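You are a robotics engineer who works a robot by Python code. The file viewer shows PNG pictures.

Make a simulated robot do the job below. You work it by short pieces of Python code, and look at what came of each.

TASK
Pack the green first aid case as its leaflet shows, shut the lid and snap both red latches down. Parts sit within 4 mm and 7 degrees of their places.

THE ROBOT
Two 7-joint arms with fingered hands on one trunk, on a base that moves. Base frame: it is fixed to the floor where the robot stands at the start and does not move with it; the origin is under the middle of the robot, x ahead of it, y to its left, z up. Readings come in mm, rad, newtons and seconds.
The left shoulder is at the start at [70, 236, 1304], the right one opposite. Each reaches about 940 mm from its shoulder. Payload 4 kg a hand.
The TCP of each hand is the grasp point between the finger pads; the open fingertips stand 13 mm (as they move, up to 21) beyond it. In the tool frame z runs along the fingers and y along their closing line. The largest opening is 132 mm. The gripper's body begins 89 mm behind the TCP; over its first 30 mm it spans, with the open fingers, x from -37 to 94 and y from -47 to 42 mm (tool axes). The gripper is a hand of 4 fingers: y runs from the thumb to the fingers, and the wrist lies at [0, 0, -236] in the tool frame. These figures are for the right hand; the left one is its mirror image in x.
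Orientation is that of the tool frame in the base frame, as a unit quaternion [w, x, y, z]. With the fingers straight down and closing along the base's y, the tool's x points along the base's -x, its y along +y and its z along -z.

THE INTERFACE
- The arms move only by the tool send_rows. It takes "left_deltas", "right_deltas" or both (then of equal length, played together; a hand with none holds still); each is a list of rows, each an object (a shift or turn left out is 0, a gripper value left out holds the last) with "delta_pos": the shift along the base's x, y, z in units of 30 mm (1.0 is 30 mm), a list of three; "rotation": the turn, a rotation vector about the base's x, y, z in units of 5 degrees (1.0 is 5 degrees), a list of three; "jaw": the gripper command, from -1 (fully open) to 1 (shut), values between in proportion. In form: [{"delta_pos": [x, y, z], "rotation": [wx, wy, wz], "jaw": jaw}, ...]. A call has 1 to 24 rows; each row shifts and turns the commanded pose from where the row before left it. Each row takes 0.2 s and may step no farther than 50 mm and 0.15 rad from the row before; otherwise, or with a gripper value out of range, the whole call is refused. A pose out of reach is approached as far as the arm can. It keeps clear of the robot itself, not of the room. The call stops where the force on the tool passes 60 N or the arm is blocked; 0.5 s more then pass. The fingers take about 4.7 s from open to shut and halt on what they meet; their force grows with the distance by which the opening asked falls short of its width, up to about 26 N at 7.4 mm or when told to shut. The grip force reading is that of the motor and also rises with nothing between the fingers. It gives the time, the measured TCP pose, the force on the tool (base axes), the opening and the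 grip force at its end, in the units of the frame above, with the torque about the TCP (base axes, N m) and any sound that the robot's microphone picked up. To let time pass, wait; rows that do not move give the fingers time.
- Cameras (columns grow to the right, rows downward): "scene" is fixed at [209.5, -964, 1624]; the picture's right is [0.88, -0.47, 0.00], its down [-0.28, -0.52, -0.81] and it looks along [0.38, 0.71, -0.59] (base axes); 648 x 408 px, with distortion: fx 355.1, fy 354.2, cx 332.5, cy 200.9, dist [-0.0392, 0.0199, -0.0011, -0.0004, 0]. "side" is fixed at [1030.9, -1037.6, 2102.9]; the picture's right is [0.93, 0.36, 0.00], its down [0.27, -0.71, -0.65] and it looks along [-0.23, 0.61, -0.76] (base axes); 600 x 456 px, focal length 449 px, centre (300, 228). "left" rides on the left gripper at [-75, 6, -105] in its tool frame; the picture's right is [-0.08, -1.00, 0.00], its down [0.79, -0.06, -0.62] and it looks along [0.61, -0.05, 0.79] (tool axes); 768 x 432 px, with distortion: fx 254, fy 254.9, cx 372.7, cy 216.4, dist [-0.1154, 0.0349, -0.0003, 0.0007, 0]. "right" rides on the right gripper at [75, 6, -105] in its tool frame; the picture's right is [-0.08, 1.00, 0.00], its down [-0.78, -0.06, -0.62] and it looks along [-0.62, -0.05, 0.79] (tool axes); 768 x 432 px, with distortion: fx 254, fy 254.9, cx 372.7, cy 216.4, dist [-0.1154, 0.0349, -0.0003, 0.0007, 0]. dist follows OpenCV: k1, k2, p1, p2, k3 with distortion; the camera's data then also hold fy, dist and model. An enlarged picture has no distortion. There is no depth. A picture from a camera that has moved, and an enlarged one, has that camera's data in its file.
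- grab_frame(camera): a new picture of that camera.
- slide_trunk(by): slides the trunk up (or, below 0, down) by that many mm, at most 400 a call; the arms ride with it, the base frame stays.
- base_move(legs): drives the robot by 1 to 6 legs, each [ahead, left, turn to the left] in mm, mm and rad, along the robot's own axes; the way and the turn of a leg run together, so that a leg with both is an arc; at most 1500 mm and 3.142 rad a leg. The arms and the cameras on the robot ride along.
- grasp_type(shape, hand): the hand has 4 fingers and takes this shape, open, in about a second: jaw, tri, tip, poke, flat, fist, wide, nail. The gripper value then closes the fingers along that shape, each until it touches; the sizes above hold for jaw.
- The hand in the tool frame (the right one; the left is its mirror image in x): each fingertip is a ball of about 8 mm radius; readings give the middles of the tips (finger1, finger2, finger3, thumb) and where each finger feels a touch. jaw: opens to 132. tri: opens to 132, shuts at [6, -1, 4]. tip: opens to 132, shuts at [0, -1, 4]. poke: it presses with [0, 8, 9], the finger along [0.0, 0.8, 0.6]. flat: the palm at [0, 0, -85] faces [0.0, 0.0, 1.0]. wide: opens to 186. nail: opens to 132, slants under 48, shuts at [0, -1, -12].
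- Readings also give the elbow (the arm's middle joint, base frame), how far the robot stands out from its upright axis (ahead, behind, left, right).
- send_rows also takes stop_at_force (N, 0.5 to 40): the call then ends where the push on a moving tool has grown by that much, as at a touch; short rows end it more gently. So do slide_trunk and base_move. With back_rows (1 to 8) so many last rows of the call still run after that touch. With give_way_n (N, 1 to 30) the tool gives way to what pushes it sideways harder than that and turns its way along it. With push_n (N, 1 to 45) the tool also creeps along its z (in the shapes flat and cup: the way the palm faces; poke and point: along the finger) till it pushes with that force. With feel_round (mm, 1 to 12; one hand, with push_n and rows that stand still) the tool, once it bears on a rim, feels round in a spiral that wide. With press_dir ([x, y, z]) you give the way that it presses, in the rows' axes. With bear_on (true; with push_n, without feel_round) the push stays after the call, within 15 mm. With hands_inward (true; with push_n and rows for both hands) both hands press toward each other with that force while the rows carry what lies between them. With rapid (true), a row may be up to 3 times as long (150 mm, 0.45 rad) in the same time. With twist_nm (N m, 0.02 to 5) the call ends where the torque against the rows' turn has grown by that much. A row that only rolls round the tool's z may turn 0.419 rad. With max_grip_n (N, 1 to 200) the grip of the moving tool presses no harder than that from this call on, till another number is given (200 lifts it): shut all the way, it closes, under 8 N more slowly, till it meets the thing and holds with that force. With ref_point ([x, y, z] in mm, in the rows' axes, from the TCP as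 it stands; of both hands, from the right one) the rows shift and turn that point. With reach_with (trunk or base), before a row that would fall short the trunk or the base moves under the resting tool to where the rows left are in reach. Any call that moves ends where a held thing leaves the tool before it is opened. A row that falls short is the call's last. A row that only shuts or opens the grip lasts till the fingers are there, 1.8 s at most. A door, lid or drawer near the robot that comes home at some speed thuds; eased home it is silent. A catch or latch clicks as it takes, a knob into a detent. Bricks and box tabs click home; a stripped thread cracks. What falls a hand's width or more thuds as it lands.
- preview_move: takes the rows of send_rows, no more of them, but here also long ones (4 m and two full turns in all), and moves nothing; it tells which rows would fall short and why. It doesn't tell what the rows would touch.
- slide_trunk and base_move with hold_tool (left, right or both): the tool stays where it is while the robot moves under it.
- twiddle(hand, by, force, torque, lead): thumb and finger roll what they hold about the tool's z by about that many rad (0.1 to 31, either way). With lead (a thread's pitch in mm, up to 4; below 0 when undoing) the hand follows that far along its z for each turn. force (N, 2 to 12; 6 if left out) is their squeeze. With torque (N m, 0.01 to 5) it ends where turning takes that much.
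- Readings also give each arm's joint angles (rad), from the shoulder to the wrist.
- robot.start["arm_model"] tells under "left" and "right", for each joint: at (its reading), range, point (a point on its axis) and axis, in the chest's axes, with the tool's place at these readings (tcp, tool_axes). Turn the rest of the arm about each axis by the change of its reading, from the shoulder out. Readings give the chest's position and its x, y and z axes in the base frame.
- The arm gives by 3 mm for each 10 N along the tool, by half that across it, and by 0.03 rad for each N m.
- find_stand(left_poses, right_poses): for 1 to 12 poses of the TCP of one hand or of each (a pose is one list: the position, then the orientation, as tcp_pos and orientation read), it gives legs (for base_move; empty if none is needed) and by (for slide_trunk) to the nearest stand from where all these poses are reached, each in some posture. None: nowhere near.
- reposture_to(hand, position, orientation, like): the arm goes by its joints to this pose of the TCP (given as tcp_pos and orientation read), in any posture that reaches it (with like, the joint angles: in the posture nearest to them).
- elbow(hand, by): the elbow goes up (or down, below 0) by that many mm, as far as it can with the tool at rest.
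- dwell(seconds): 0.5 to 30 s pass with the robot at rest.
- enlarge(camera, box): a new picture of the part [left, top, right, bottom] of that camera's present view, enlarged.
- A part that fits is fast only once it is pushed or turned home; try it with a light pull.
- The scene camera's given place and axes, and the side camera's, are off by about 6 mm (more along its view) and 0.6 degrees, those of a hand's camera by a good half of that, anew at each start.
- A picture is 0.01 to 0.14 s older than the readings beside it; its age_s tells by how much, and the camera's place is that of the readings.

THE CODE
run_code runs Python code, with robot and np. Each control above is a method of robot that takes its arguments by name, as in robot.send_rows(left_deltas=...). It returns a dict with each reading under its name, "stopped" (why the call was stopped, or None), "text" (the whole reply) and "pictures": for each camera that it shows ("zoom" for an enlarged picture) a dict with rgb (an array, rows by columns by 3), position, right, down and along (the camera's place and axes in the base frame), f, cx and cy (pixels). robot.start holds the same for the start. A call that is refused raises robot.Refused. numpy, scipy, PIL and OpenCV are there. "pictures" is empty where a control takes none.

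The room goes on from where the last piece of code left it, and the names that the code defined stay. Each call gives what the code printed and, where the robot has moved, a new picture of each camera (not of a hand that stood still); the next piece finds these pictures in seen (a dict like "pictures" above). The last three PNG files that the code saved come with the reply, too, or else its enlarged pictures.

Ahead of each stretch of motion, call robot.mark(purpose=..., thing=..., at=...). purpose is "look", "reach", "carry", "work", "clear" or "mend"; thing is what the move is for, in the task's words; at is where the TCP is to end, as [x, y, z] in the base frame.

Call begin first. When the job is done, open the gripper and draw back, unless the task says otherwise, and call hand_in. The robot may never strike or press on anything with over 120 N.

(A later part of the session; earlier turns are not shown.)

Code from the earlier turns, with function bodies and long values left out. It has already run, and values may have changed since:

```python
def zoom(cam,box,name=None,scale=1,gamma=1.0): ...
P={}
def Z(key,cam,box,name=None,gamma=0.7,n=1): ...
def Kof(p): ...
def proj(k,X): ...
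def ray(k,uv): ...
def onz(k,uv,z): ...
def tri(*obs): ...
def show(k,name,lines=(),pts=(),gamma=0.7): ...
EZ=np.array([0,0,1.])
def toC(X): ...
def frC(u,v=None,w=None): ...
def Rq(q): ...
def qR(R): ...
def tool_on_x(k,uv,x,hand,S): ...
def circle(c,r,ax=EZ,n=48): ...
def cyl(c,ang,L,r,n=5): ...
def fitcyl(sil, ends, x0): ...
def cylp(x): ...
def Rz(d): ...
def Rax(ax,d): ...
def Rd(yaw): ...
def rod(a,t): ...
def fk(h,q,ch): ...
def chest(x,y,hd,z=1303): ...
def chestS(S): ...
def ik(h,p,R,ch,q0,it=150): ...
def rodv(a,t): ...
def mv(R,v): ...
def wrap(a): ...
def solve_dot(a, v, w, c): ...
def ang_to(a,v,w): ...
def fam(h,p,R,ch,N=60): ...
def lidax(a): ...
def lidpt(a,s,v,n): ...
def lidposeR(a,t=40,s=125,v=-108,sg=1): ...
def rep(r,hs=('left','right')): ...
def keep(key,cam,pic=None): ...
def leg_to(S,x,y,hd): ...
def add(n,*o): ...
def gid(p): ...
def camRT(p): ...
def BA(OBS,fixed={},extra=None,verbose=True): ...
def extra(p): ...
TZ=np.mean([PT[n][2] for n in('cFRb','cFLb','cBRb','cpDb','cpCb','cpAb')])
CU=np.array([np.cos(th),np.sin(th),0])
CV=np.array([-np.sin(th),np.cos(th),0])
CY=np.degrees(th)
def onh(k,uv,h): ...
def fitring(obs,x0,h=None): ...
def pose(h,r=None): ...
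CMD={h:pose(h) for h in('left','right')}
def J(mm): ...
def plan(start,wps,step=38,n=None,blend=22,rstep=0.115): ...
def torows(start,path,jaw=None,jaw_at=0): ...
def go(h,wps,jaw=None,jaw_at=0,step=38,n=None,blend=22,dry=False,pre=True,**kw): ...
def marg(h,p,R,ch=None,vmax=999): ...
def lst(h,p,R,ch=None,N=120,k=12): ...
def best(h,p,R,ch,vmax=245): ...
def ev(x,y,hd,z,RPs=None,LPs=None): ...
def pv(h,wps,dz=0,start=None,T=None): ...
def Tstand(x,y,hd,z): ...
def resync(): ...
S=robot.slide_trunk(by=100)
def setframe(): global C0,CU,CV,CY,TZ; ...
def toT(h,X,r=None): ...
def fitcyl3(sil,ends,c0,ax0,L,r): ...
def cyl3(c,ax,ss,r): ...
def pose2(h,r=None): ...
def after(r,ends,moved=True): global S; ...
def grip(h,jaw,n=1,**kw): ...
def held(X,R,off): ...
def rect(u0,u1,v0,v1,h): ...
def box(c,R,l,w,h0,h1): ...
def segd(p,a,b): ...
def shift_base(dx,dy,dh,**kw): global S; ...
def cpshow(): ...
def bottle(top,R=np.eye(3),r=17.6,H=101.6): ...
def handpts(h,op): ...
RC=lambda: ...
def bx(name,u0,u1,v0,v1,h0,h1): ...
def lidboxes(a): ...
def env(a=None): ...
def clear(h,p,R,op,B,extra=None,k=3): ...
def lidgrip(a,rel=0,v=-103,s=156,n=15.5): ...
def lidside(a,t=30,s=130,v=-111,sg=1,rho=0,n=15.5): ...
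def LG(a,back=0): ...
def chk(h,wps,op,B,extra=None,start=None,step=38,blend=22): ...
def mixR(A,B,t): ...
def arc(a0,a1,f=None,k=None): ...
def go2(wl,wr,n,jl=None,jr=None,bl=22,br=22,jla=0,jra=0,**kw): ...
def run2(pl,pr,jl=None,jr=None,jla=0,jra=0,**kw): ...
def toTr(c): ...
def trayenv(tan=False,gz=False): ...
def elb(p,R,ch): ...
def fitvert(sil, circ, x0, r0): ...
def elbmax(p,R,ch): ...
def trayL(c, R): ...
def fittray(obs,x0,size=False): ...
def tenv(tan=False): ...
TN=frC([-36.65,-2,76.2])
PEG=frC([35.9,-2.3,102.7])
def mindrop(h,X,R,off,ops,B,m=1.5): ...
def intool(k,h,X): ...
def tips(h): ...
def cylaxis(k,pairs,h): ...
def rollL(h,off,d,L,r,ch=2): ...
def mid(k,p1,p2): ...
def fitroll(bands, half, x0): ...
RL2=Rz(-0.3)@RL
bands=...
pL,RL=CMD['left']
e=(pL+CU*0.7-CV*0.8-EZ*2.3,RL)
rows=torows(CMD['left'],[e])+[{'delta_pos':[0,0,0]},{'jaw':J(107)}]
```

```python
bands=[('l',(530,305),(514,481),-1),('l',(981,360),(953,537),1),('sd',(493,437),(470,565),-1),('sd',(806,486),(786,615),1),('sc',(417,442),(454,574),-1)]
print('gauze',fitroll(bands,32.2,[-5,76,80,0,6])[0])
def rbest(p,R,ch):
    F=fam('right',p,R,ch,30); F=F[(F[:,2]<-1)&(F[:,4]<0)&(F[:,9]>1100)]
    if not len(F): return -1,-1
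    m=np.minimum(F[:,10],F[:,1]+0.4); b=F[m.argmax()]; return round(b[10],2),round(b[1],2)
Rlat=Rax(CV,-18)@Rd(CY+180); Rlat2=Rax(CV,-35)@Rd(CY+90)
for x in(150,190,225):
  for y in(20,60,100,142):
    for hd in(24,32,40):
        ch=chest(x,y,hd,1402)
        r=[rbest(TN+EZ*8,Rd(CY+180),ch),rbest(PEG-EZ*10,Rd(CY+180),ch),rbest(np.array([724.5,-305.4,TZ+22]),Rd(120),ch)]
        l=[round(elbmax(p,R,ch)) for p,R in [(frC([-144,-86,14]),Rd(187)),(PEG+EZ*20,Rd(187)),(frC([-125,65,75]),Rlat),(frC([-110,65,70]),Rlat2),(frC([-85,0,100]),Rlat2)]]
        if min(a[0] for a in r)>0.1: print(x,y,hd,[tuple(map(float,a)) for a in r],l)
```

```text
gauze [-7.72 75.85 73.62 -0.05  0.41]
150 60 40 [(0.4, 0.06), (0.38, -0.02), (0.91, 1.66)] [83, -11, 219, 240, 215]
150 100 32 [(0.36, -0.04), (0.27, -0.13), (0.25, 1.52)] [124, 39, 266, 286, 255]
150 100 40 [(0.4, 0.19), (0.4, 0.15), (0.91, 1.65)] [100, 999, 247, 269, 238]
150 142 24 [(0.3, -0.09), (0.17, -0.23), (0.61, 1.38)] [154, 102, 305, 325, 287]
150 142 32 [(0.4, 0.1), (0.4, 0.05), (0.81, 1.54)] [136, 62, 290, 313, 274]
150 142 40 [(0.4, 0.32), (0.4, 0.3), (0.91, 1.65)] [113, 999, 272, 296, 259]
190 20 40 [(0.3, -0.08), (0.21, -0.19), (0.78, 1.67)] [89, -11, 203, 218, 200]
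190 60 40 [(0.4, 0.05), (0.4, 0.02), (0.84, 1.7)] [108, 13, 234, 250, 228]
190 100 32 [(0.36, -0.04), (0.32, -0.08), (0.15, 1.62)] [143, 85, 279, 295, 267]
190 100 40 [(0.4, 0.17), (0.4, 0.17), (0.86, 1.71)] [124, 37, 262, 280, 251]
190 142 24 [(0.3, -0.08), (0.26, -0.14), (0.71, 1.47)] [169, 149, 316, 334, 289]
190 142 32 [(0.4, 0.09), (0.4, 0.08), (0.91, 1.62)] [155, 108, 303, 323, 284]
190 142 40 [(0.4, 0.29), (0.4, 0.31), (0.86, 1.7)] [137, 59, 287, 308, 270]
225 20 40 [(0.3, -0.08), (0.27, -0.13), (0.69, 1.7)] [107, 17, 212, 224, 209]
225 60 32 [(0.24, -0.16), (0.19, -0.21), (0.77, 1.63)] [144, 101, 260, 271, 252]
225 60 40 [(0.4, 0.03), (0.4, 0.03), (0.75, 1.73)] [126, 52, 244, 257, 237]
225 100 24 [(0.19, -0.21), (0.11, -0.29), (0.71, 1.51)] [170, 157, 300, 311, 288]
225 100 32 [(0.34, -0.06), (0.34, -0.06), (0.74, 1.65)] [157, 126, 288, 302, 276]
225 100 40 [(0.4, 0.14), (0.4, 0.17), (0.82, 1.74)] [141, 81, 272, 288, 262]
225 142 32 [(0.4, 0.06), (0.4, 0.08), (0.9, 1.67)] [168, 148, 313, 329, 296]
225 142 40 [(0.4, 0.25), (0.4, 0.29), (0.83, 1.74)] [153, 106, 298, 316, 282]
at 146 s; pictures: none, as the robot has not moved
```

```python
def lbest(p,R,ch):
    F=fam('left',p,R,ch,40); F=F[(F[:,2]<-0.5)&(F[:,9]>1100)&(F[:,1]<1.6)]
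    if not len(F): return (-1,-1,999)
    b=F[F[:,10].argmax()]; return (round(float(b[10]),2),round(float(b[1]),2),round(toC(F[:,7:10])[:,1].max()))
RP=lambda pit,yaw=CY-90: Rax(CV,-pit)@Rd(yaw)
print(RP(45)[:,2]@CU)
LP=[(frC([-144,-86,14]),Rd(187)),(PEG-EZ*5,Rd(187)),(PEG+EZ*40,Rd(187)),(frC([122,0,248]),RP(22)),(frC([0,0,235]),RP(35)),(frC([-58,0,115]),RP(45)),(frC([-62,65,100]),RP(45)),(frC([-62,-65,100]),RP(45))]
for x in(200,225,250):
  for y,hd in[(0,44),(20,40),(30,42),(40,38),(50,35),(60,36)]:
        ch=chest(x,y,hd,1402)
        r=[rbest(TN+EZ*8,Rd(CY+180),ch),rbest(PEG-EZ*10,Rd(CY+180),ch)]
        print(x,y,hd,[tuple(map(float,a)) for a in r],[lbest(p,R,ch) for p,R in LP])
        T=Tstand(x,y,hd,1402)
        print('    R:',pv('right',[(frC([-90,-130,165]),Rd(165)),(TN+EZ*60,Rd(CY+180)),(TN+EZ*8,Rd(CY+180)),(PEG+EZ*40,Rd(CY+180)),(PEG-EZ*15,Rd(CY+180))],T=T)[:150])
```

```text
0.7071067811865476
200 0 44 [(0.35, -0.05), (0.28, -0.12)] [(0.44, 0.04, 71), (-1, -1, 999), (-1, -1, 999), (0.22, -0.18, 6), (0.68, 0.4, 164), (0.76, 0.5, 180), (0.88, 0.52, 190), (0.73, 0.52, 155)]
    R: every row is in reach
200 20 40 [(0.3, -0.08), (0.23, -0.17)] [(0.45, 0.09, 95), (0.06, -0.35, -34), (0.13, -0.28, -13), (0.37, -0.03, 56), (0.68, 0.45, 189), (0.68, 0.58, 204), (0.79, 0.49, 217), (0.66, 0.56, 180)]
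    R: every row is in reach
200 30 42 [(0.4, -0.0), (0.37, -0.04)] [(0.43, 0.03, 94), (0.03, -0.35, -23), (0.05, -0.35, -18), (0.3, -0.11, 51), (0.68, 0.39, 190), (0.7, 0.52, 207), (0.79, 0.57, 221), (0.68, 0.5, 178)]
    R: every row is in reach
200 40 38 [(0.32, -0.08), (0.27, -0.13)] [(0.45, 0.1, 110), (0.14, -0.26, 0), (0.21, -0.19, 18), (0.41, 0.01, 84), (0.65, 0.45, 207), (0.63, 0.62, 223), (0.72, 0.56, 238), (0.04, 0.18, 140)]
    R: every row is in reach
200 50 35 [(0.29, -0.11), (0.2, -0.2)] [(0.45, 0.14, 122), (0.27, -0.14, 30), (0.3, -0.1, 50), (0.47, 0.07, 107), (0.61, 0.5, 220), (0.58, 0.71, 236), (0.67, 0.66, 252), (0.59, 0.59, 154)]
    R: every row is in reach
200 60 36 [(0.33, -0.07), (0.3, -0.1)] [(0.45, 0.1, 124), (0.22, -0.18, 30), (0.27, -0.13, 50), (0.45, 0.05, 109), (0.6, 0.48, 224), (0.59, 0.65, 242), (0.67, 0.61, 258), (0.6, 0.59, 189)]
    R: every row is in reach
225 0 44 [(0.34, -0.06), (0.31, -0.09)] [(0.45, 0.1, 85), (0.04, -0.36, -44), (0.11, -0.29, -24), (0.35, -0.05, 44), (0.68, 0.46, 172), (0.69, 0.55, 186), (0.82, 0.46, 195), (0.66, 0.54, 163)]
    R: every row is in reach
225 20 40 [(0.3, -0.08), (0.27, -0.13)] [(0.45, 0.15, 107), (0.22, -0.19, 6), (0.27, -0.13, 25), (0.45, 0.06, 84), (0.65, 0.51, 197), (0.61, 0.61, 210), (0.72, 0.55, 221), (0.59, 0.64, 186)]
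    R: every row is in reach
225 30 42 [(0.39, -0.02), (0.38, -0.02)] [(0.45, 0.08, 107), (0.18, -0.22, 3), (0.2, -0.2, 19), (0.39, -0.01, 82), (0.67, 0.45, 199), (0.63, 0.55, 213), (0.73, 0.5, 226), (0.61, 0.59, 183)]
    R: every row is in reach
225 40 38 [(0.31, -0.09), (0.3, -0.1)] [(0.45, 0.15, 122), (0.29, -0.11, 39), (0.32, -0.08, 58), (0.48, 0.08, 109), (0.6, 0.54, 215), (0.57, 0.63, 228), (0.66, 0.6, 242), (0.56, 0.65, 182)]
    R: every row is in reach
225 50 35 [(0.29, -0.11), (0.24, -0.16)] [(0.45, 0.19, 133), (0.37, -0.03, 68), (0.38, 0.0, 84), (0.53, 0.15, 129), (0.54, 0.58, 228), (0.52, 0.69, 242), (0.61, 0.68, 256), (0.53, 0.68, 197)]
    R: every row is in reach
225 60 36 [(0.32, -0.08), (0.31, -0.09)] [(0.45, 0.14, 135), (0.33, -0.07, 69), (0.36, -0.04, 85), (0.51, 0.11, 131), (0.55, 0.53, 232), (0.52, 0.62, 247), (0.61, 0.64, 262), (0.53, 0.61, 214)]
    R: every row is in reach
250 0 44 [(0.32, -0.08), (0.32, -0.08)] [(0.45, 0.15, 97), (0.2, -0.2, -6), (0.26, -0.15, 14), (0.44, 0.04, 71), (0.65, 0.52, 180), (0.63, 0.59, 190), (0.75, 0.52, 198), (0.59, 0.54, 169)]
    R: every row is in reach
250 20 40 [(0.3, -0.09), (0.29, -0.11)] [(0.45, 0.2, 118), (0.34, -0.07, 44), (0.36, -0.04, 60), (0.52, 0.12, 106), (0.57, 0.6, 204), (0.55, 0.63, 214), (0.66, 0.59, 225), (0.53, 0.64, 191)]
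    R: every row is in reach
250 30 42 [(0.37, -0.04), (0.38, -0.02)] [(0.45, 0.14, 118), (0.28, -0.12, 39), (0.3, -0.09, 56), (0.46, 0.06, 105), (0.59, 0.53, 207), (0.56, 0.58, 218), (0.67, 0.55, 229), (0.55, 0.58, 192)]
    R: every row is in reach
250 40 38 [(0.3, -0.08), (0.3, -0.08)] [(0.45, 0.2, 132), (0.38, -0.02, 73), (0.38, 0.01, 87), (0.53, 0.15, 129), (0.52, 0.61, 222), (0.5, 0.64, 233), (0.6, 0.64, 245), (0.5, 0.7, 200)]
    R: every row is in reach
250 50 35 [(0.27, -0.13), (0.26, -0.14)] [(0.45, 0.23, 143), (0.41, 0.04, 96), (0.39, 0.06, 108), (0.53, 0.21, 146), (0.47, 0.65, 234), (0.46, 0.68, 245), (0.55, 0.7, 259), (0.47, 0.71, 167)]
    R: every row is in reach
250 60 36 [(0.3, -0.07), (0.31, -0.09)] [(0.45, 0.19, 145), (0.4, 0.0, 98), (0.39, 0.02, 110), (0.53, 0.17, 149), (0.47, 0.6, 239), (0.46, 0.6, 251), (0.55, 0.66, 265), (0.47, 0.59, 120)]
    R: every row is in reach
at 146 s; pictures: scene, side
```

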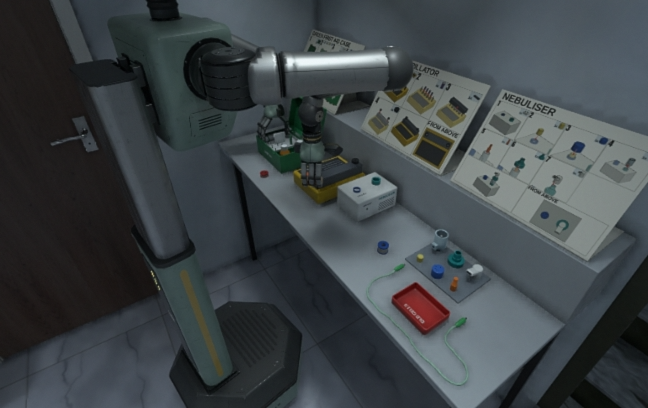

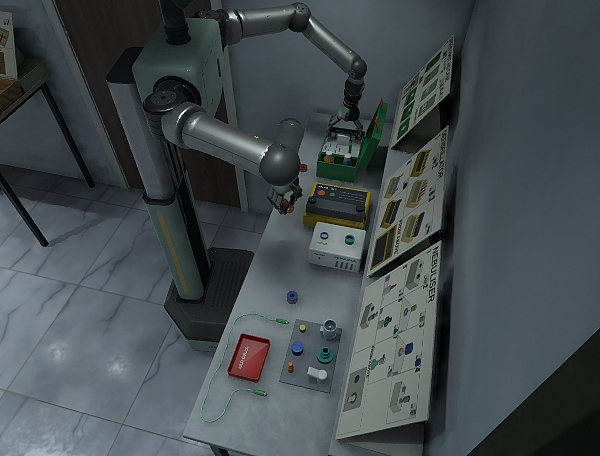

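```python
PEG=frC([35.6,-2.4,102.7]); B=env()+tenv(True)
for yaw in range(90,200,10):
    R=Rd(CY+yaw)
    b=mindrop('right',frC([35.6,-2.4,61.2+19]),R,np.array([0,-1,4.5]),(35,43),B,1.5)
    up=min(clear('right',frC([35.6,-2.4,h]),R,37,B,None,1)[0] for h in range(100,150,5))
    r=min(clear('left',frC([35.6,-2.4,85.2+9.3+4.7])+R@[0,1,0],R,op,B,None,1)[0] for op in(35,44))
    print(yaw,'blue',b,up,'red',r)
ST=(240,25,38); chD=chest(*ST,1402); T=Tstand(*ST,1402)
c=chestS(S); h0=np.degrees(np.arctan2(c[1][1,0],c[1][0,0])); print(c[0],h0)
ride=lambda p:chD[0]+Rz(ST[2]-h0)@(np.array(p)-c[0])
for pk in [(-144,-86,130),(-130,-110,140),(-120,-130,140)]:
    q=ride(frC(pk)); print(pk,toC(q),lbest(q,Rd(160),chD))
for p,R in LP: print(lbest(p,R,chD))
print(pv('left',[(frC([-265,73,130]),Rd(160)),(PEG+EZ*40,Rd(160)),(PEG-EZ*5,Rd(160)),(PEG+EZ*60,Rd(160)),(frC([20,0,290]),RP(15,240)),(frC([110,0,275]),RP(22))]+LP[3:],T=T))
```

```text
90 blue (10, (1.7, 'tan', 'f2 dist')) (4.7, 'handle', 'f3 mid') red (4.7, 'handle', 'f1 mid')
100 blue (10, (2.1, 'tan', 'f2 dist')) (8.4, 'back', 't dist') red (5.1, 'tan', 'f2 dist')
110 blue (15, (2.0, 'tan', 'f3 dist')) (5.2, 'tan', 'f3 dist') red (1.2, 'tan', 'f1 dist')
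120 blue (16, (1.6, 'tan', 'f3 dist')) (3.9, 'tan', 'f3 dist') red (0.1, 'tan', 'f1 dist')
130 blue (16, (1.6, 'tan', 'f3 dist')) (3.7, 'tan', 'f3 dist') red (0.2, 'tan', 'f1 dist')
140 blue (14, (1.8, 'tan', 'f3 dist')) (4.2, 'tan', 'f3 dist') red (1.7, 'tan', 'f1 dist')
150 blue (3, (2.0, 'trim', 'f1 dist')) (0.8, 'lid front', 'cam') red (6.4, 'tan', 'f1 dist')
160 blue (3, (2.0, 'trim', 'f1 dist')) (-6.1, 'lid front', 'cam') red (6.8, 'bcap', 'f3 mid')
170 blue (2, (1.5, 'trim', 'f1 dist')) (-10.7, 'lid front', 'cam') red (6.9, 'handle', 't mid')
180 blue (21, (1.5, 'handle', 't dist')) (-12.9, 'lid front', 'cam') red (0.7, 'handle', 't dist')
190 blue (99, (-2.0, 'lid front', 'cam')) (-12.8, 'lid front', 'cam') red (-5.7, 'handle', 't dist')
[ 225.2  -22.6 1403.8] 15.159137545421093
(-144, -86, 130) [-263.66   70.02  128.2 ] (0.38, 0.84, 243)
(-130, -110, 140) [-241.44   53.34  138.2 ] (0.38, 0.75, 236)
(-120, -130, 140) [-224.46   38.79  138.2 ] (0.38, 0.68, 228)
(0.45, 0.21, 121)
(0.36, -0.04, 48)
(0.38, -0.02, 64)
(0.53, 0.14, 111)
(0.57, 0.61, 210)
(0.55, 0.59, 220)
(0.65, 0.68, 232)
(0.53, 0.56, 196)
every row is in reach
at 146 s; pictures: scene, side
```

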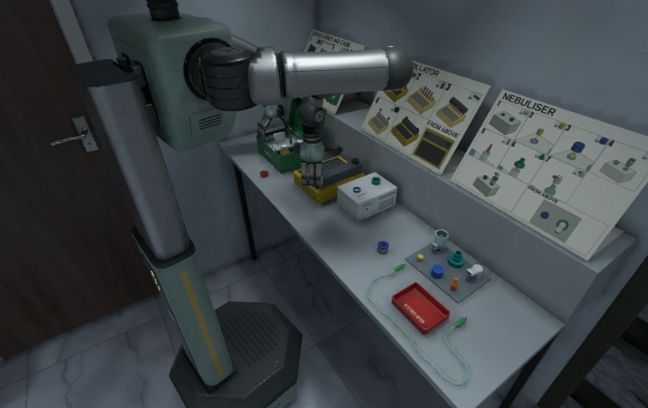

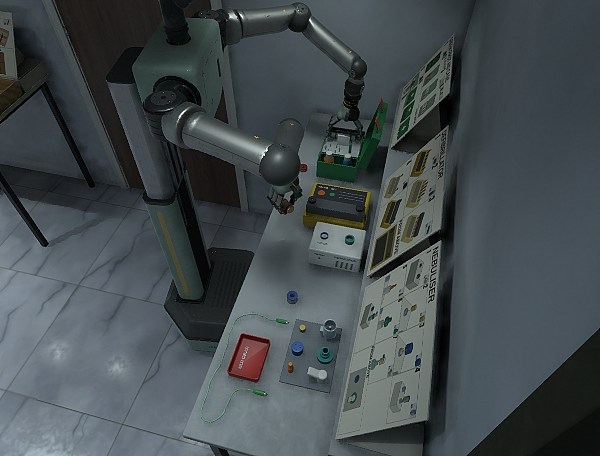

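```python
xr,e=fitring([('g1',u) for u in [(630,229),(796,227),(713,170),(712,285),(655,188),(772,187)]]+[('g2',u) for u in [(233,187),(433,170),(340,124),(330,231)]],[-144,-86,18.3,12.7]); print(xr,e)
xr2,e=fitring([('g1',u) for u in [(630,229),(796,227),(713,170),(712,285),(655,188),(772,187)]]+[('g2',u) for u in [(233,187),(433,170),(340,124),(330,231)]],[-144,-86,18.3],12.7); print(xr2,e)
rc=frC([xr2[0],xr2[1],0]); Rr=Rd(CY+142); roff=np.array([0,-0.7,14.3])   # bottom centre of the tape in the tool frame
rp=held(rc,Rr,roff)[0]
pL,RL=CMD['left']
wl=[(pL+EZ*50+CU*5,RL),(frC([-70,20,150]),Rax(CV,2)@Rd(CY+115)),(rp+EZ*115,Rr),(rp+EZ*38,Rr)]
print(chk('left',wl,[105,105,90,70,54,54],env()+tenv(),blend=22), clear('left',rp,Rr,54,env()))
robot.mark(purpose='reach',thing='red tape',at=rp.tolist())
go('left',wl,jaw=J(52),jaw_at=3)
Z('l','left',(280,70,480,230)); show('l','a.png',[circle(rc+EZ*12.7,18.3,EZ),circle(rc,18.3,EZ)])
Z('sd','side',(285,150,325,185),n=3); show('sd','b.png',[circle(rc+EZ*12.7,18.3,EZ),circle(rc,18.3,EZ)]+[circle(t,8,np.array(P['sd']['along'])) for t in tips('left')])
Z('sc','scene',(245,152,290,184),n=3); show('sc','c.png',[circle(rc+EZ*12.7,18.3,EZ),circle(rc,18.3,EZ)]+[circle(t,8,np.array(P['sc']['along'])) for t in tips('left')])
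```

```text
[-143.58  -85.7    18.19   13.14] 0.7216439644456294
[-143.54  -85.13   18.19] 0.8084126175615012
[(2.3, ('front', 'f3 dist'), 0), (10.0, ('back', 't dist'), 2), (21.1, ('front', 't prox'), 59), (21.5, ('front', 't mid'), 58), (24.4, ('handle', 't dist'), 28)] [(1.3, 'table', 'f1 dist'), (18.6, 'front', 't prox'), (22.0, 'div', 't prox')]
left err [0.43 1.81 2.52] [0.2  0.3  0.21]
t 149.6 stopped: None {}
left [532.7 308.3 874.8] C [-143.87  -83.34   54.51] ypr [148.79  -0.36  -0.02] F [-0.1, -0.4, 0.4] M [0.04, 0.02, 0.0] open 51.3 gf 0.0
   q [1.307, 0.846, -1.979, 1.963, -1.065, -0.386, 0.244] elbowC [-256.21  138.49  503.61] tips [[-23.4, 34.3, 5.1], [0.3, 34.8, 5.0], [23.5, 34.2, 4.5], [-0.4, -36.1, 4.2]] {}
at 150 s; pictures: scene, left, side, a.png, b.png, c.png
```

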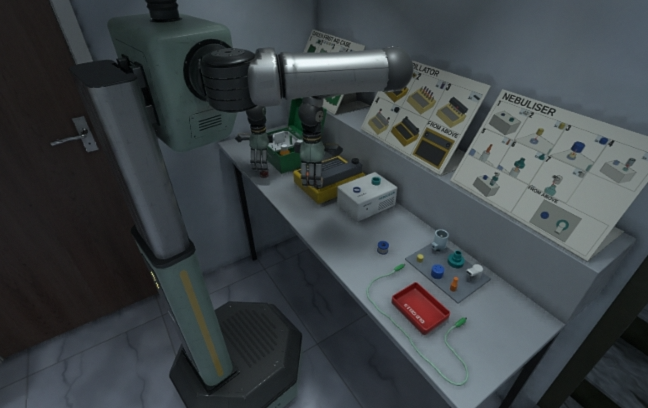

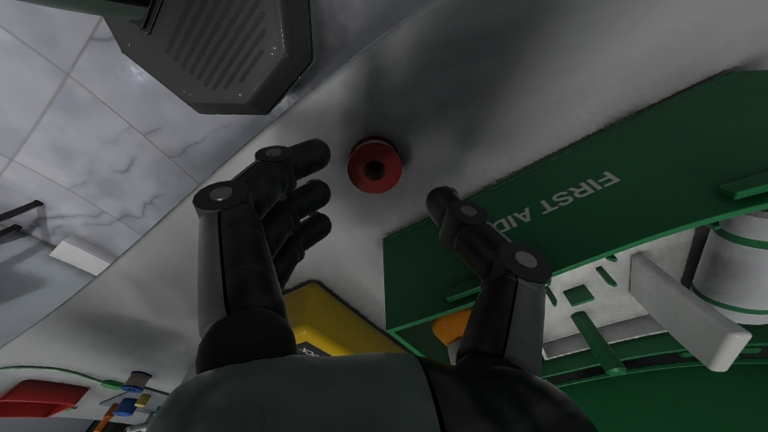

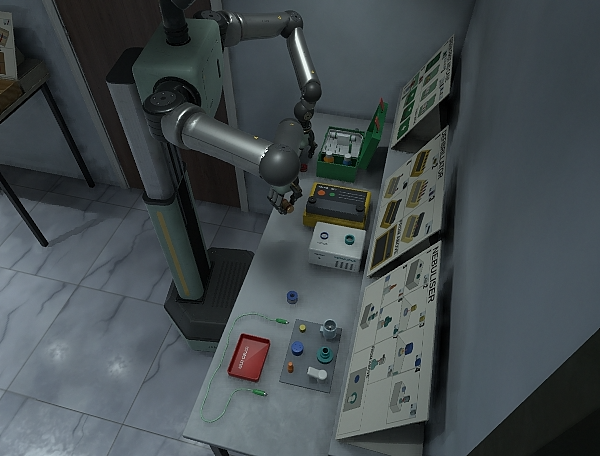

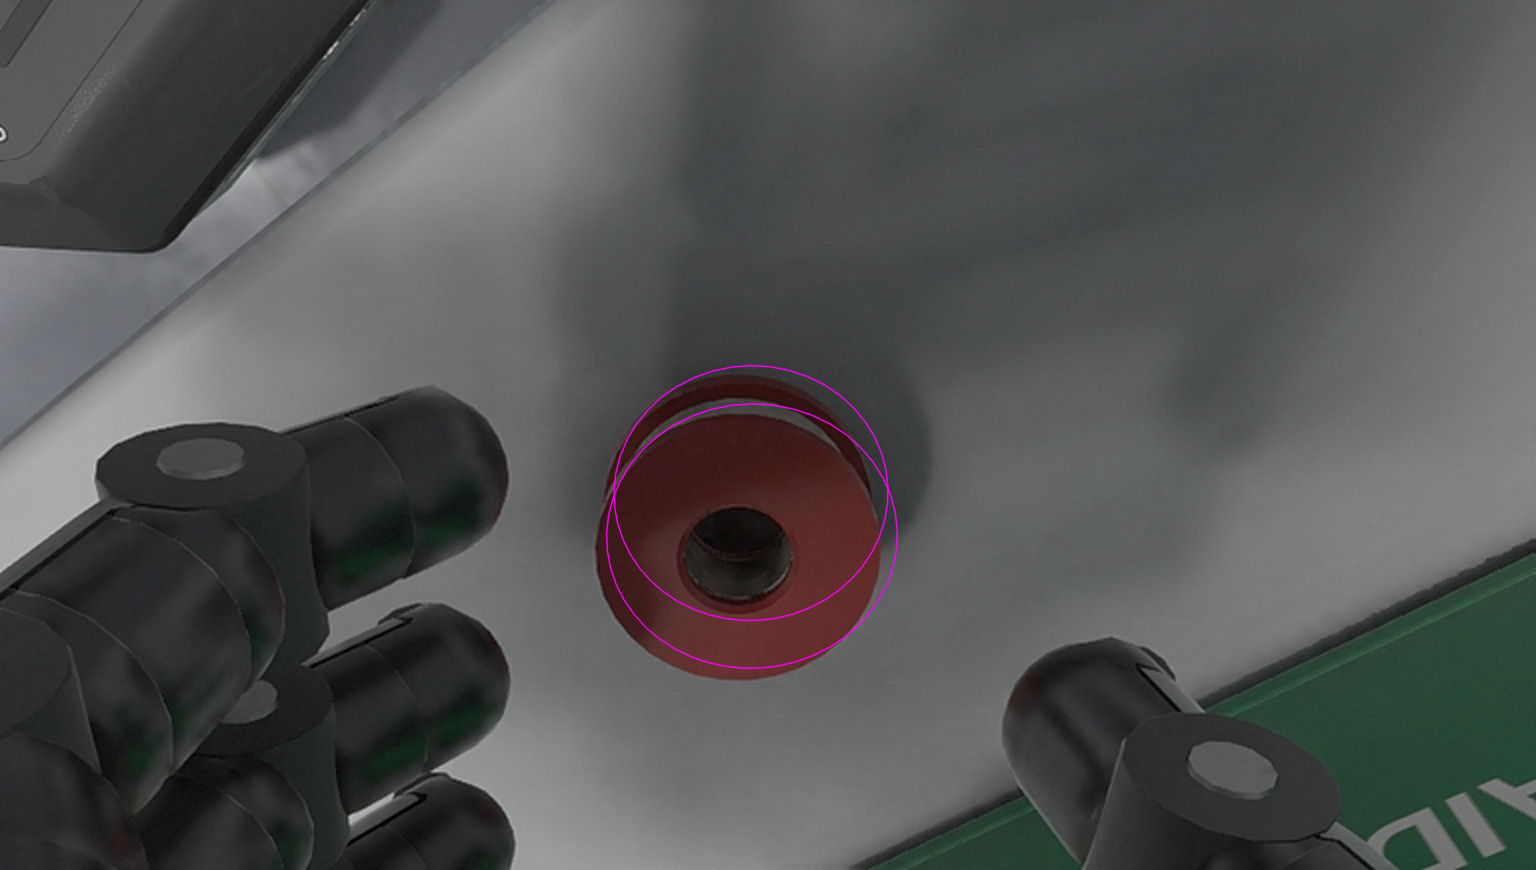

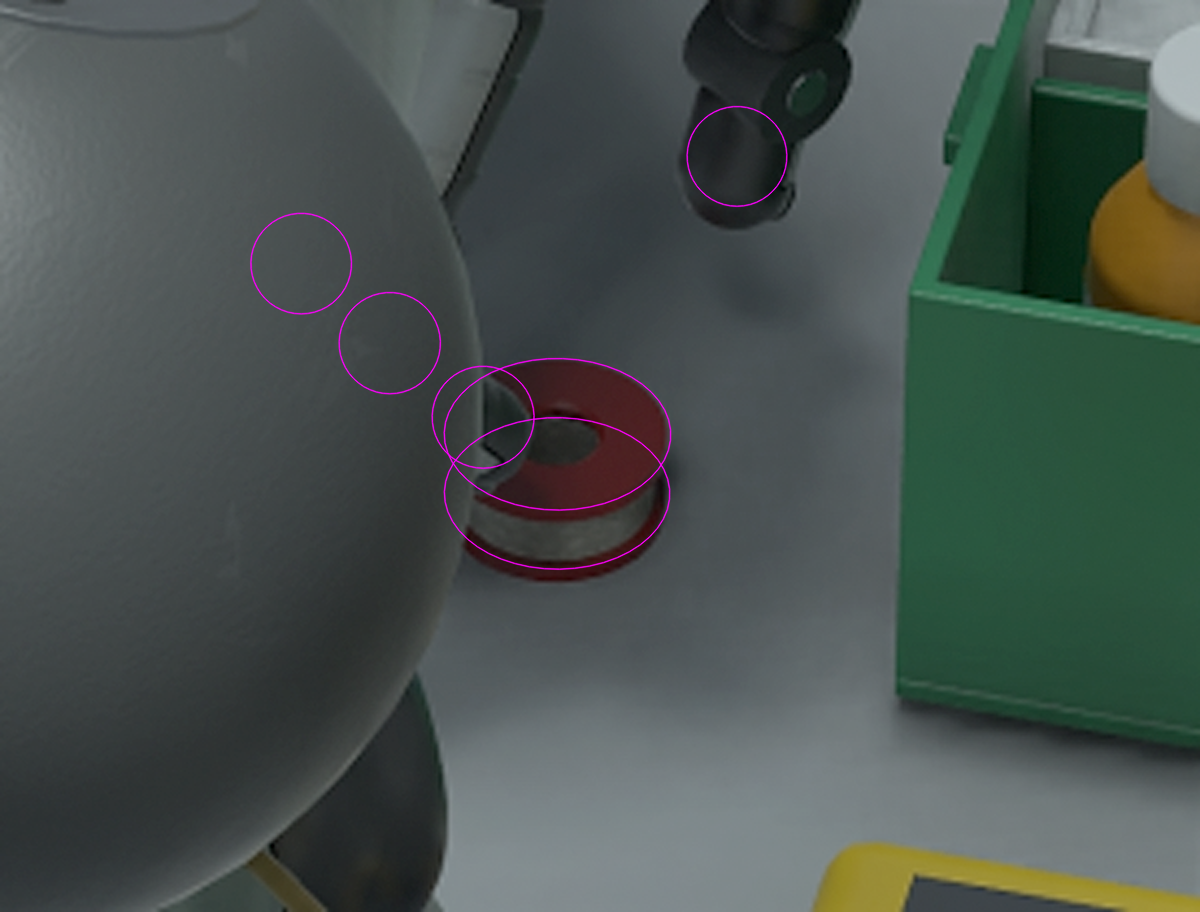

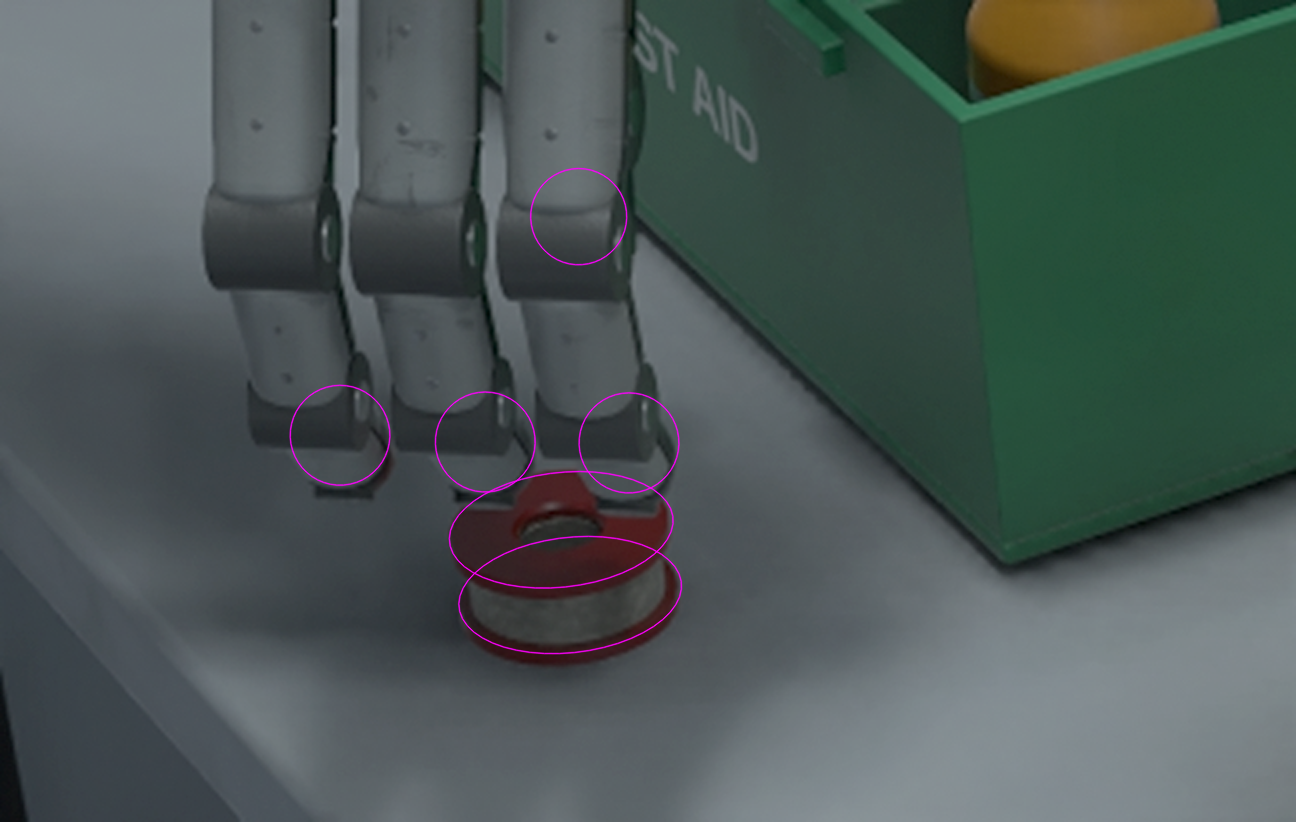

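```python
xr3,e=fitring([('l',u) for u in [(596,550),(881,545),(740,413),(736,680),(640,645),(838,640)]],[-144,-86,18.3],12.7); print(xr3,e)
it=intool('l','left',frC([xr3[0],xr3[1],0]))[0]; print(it)
pL,RL=CMD['left']; print(toC(pL))
tl=held(pL+RL@it,Rr,roff); tl[0][2]=TZ+13.8; print(toC(tl[0]))
go('left',[tl],n=5)
grip('left',1.0,max_grip_n=8)
Z('l','left',(280,110,480,270),'a.png',gamma=0.55)
Z('sc','scene',(245,152,290,184),'b.png',n=3)
```

```text
[-143.27  -87.44   18.35] 0.4053402076461943
[ 1.76  2.61 55.13]
[-143.65  -84.81   53.56]
[-144.43  -88.39   13.8 ]
left err [ 0.44 -0.82  0.07] [-0.11  0.03 -0.26]
t 151.1 stopped: None {}
left [531.8 302.9 834.6] C [-145.38  -88.6    14.31] ypr [148.31   0.03   0.11] F [0.3, -0.1, 0.1] M [-0.01, 0.0, 0.01] open 51.3 gf 0.0
   q [1.225, 0.803, -1.995, 1.869, -0.972, -0.419, 0.171] elbowC [-255.54  124.22  481.81] tips [[-22.9, 32.8, 4.9], [0.3, 34.8, 5.0], [23.5, 34.2, 4.5], [-0.4, -36.1, 4.2]] {}
left err [ 0.4  -0.41  0.27] [ 0.06 -0.02 -0.13]
t 153.6 stopped: None {}
left [532.  302.8 834.9] C [-145.19  -88.72   14.61] ypr [148.31   0.     0.  ] F [0.0, -0.4, -0.2] M [0.01, 0.02, -0.01] open 22.4 gf 8.4
   q [1.225, 0.805, -1.993, 1.869, -0.972, -0.419, 0.171] elbowC [-255.54  124.22  481.81] tips [[-23.2, 12.1, 4.7], [0.2, 24.9, 4.9], [22.9, 5.2, 3.5], [0.8, -24.7, 3.2]] {'left_touch': [[-18.6, 9.0, 4.8], [-1.0, 18.4, 5.2], None, [-1.0, -17.3, 2.7]]}
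{'left_mean force': [-0.07, -0.01, 0.43], 'right_mean force': [-0.01, -0.2, -0.03]}
at 154 s; pictures: scene, left, side, a.png, b.png
```

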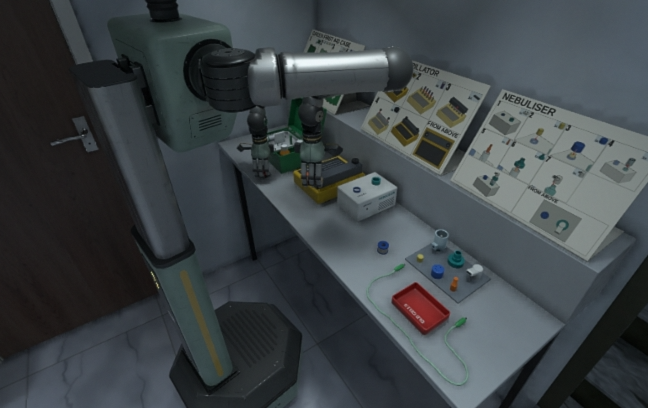

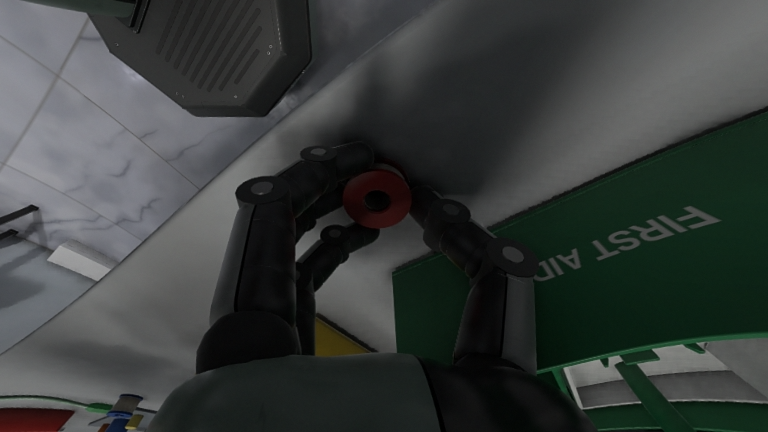

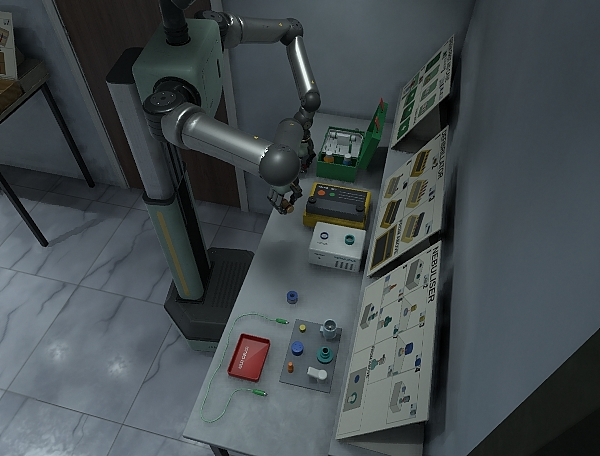

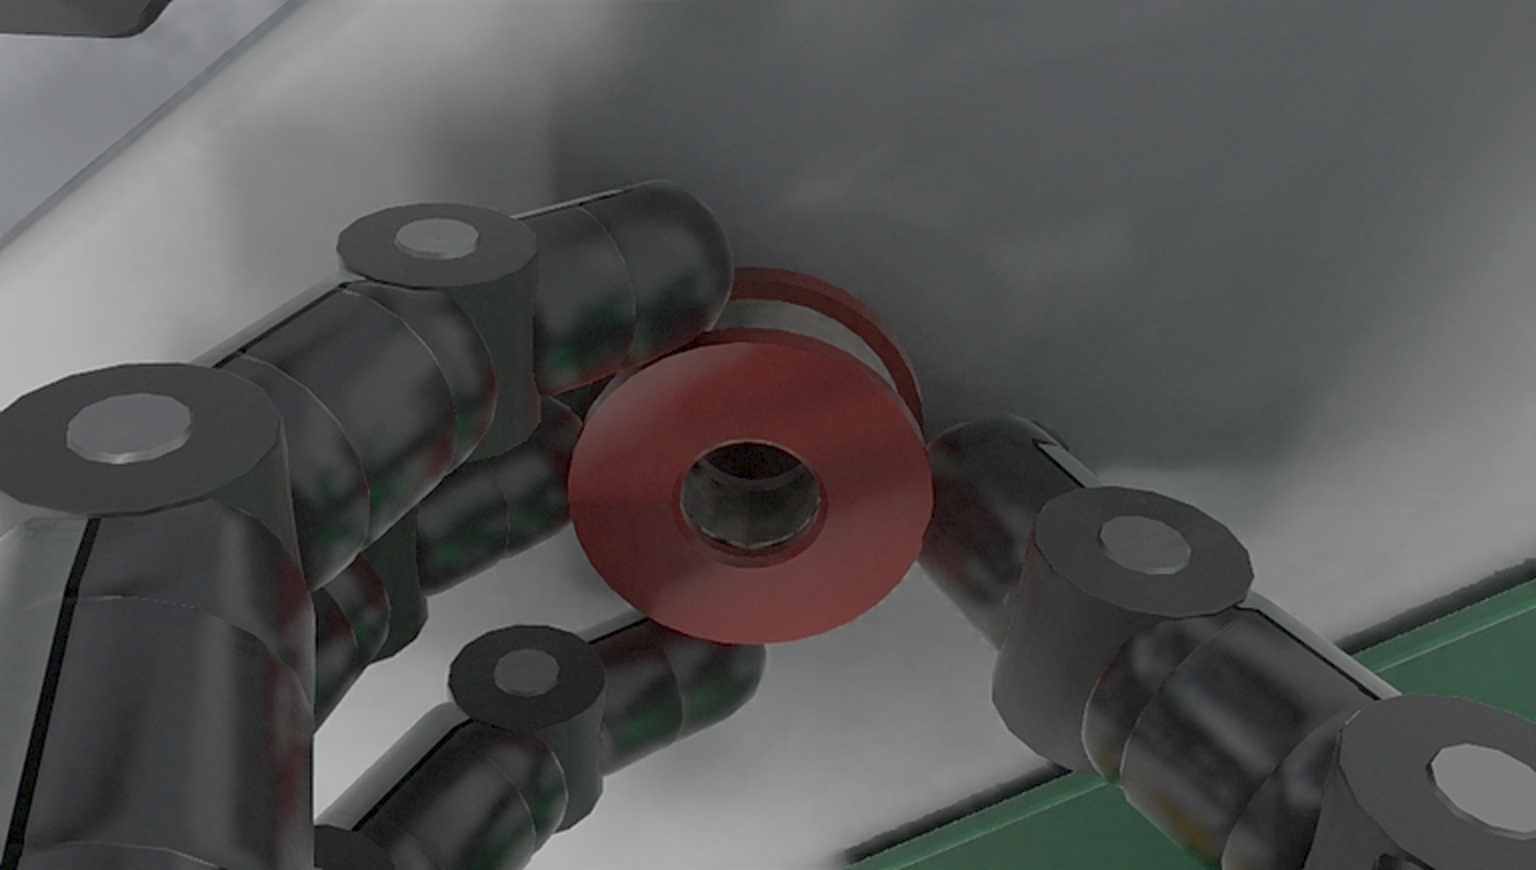

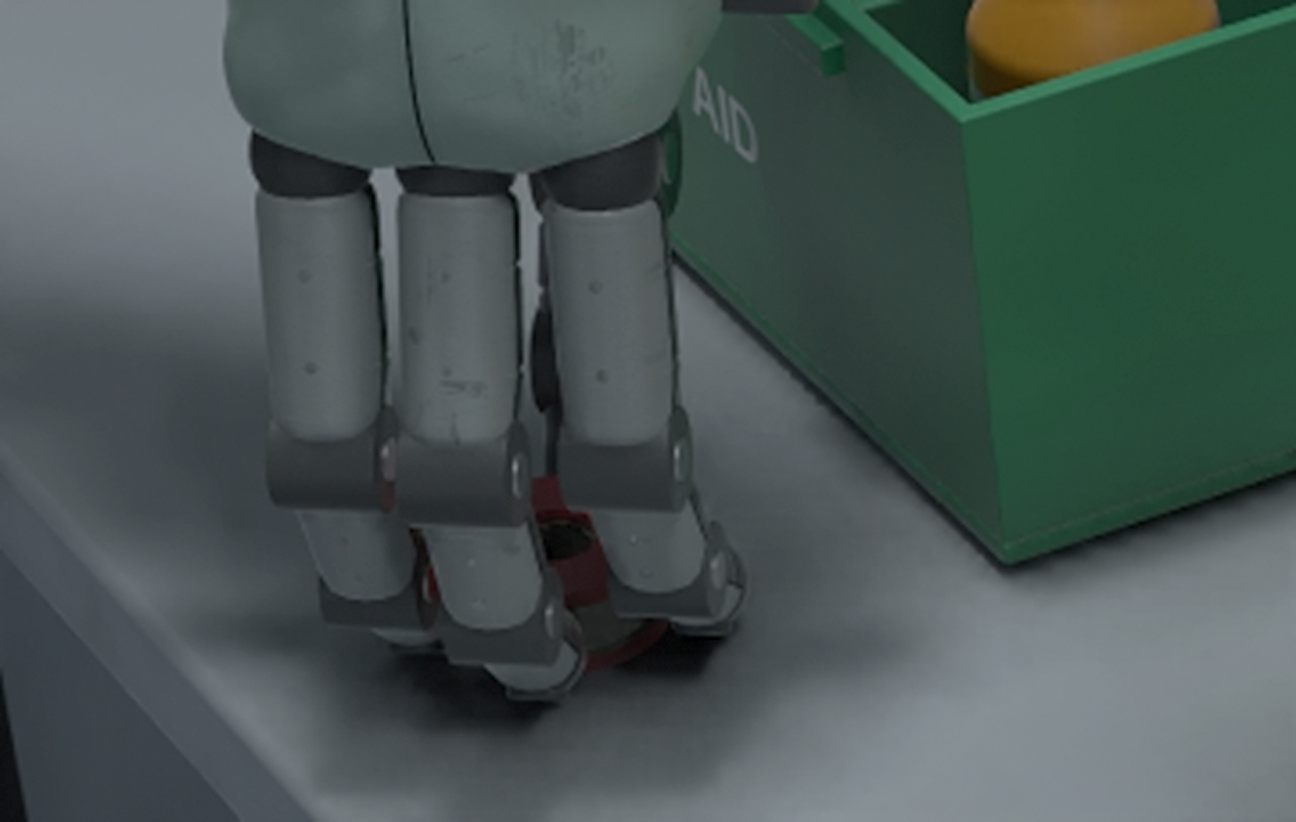

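```python
P['rd0']=P['l']
robot.mark(purpose='carry',thing='red tape',at=frC([-132,-106,135]).tolist())
pL,RL=CMD['left']
go('left',[(pL+EZ*70,RL),(frC([-132,-106,135]),RL)],n=6)
Z('l','left',(280,110,480,270),'a.png',gamma=0.55)
assert S['left_finger_force']>4 and S['left_opening']>15
robot.mark(purpose='carry',thing='tan bandage',at=(TN+EZ*8).tolist())
shift_base(17,44,22.8)
```

```text
left err [ 0.35 -1.64 -1.19] [ 0.06 -0.02 -0.13]
t 155.3 stopped: None {}
left [547.1 285.8 953.6] C [-132.14 -107.34  133.31] ypr [148.31   0.     0.  ] F [-0.2, 0.1, 0.1] M [-0.02, 0.02, 0.01] open 22.0 gf 7.5
   q [1.452, 0.834, -1.897, 2.114, -1.248, -0.283, 0.429] elbowC [-246.2   133.61  540.91] tips [[-23.0, 12.4, 6.0], [-0.2, 24.8, 6.6], [22.9, 5.2, 3.5], [-0.3, -24.2, 3.1]] {'left_touch': [[-18.3, 9.2, 5.3], [-1.1, 17.8, 5.3], None, [-1.2, -16.8, 3.3]]}
t 157.4 stopped: None {}
left [418.8 433.  954.5] C [-242.74   53.59  134.21] ypr [171.05   0.12   0.11] F [0.3, 0.4, 0.3] M [0.0, 0.04, 0.0] open 22.0 gf 8.1
   q [1.452, 0.834, -1.897, 2.112, -1.248, -0.281, 0.428] elbowC [-438.95  233.34  539.01] tips [[-22.3, 11.9, 4.6], [-0.3, 24.1, 4.7], [22.9, 5.2, 3.5], [-0.8, -25.3, 3.1]] {'left_touch': [[-17.7, 10.2, 5.2], [-0.6, 18.6, 4.2], [16.4, 3.4, 4.0], [-0.9, -16.8, 2.4]]}
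right [601.6 140.9 982.5] C [ -94.59 -257.53  162.21] ypr [168.52   0.13   0.1 ] F [-0.2, -0.3, -0.8] M [-0.01, -0.01, 0.03] open 26.3 gf 9.6
   q [1.585, 0.538, -1.988, 2.21, -1.23, -0.232, -0.649] elbowC [  58.35 -470.34  575.11] tips [[23.8, 20.5, 5.7], [0.1, 19.5, 5.4], [-23.0, 19.9, 4.8], [0.1, -22.7, 2.3]] {'right_touch': [[22.5, 13.8, 6.2], [-0.4, 14.3, 5.0], [-23.7, 14.0, 5.2], [-0.7, -16.3, 3.3]]}
[241.4, 22.2, 1401.7] 37.866942984622824
at 157 s; pictures: scene, right, left, side, a.png
```

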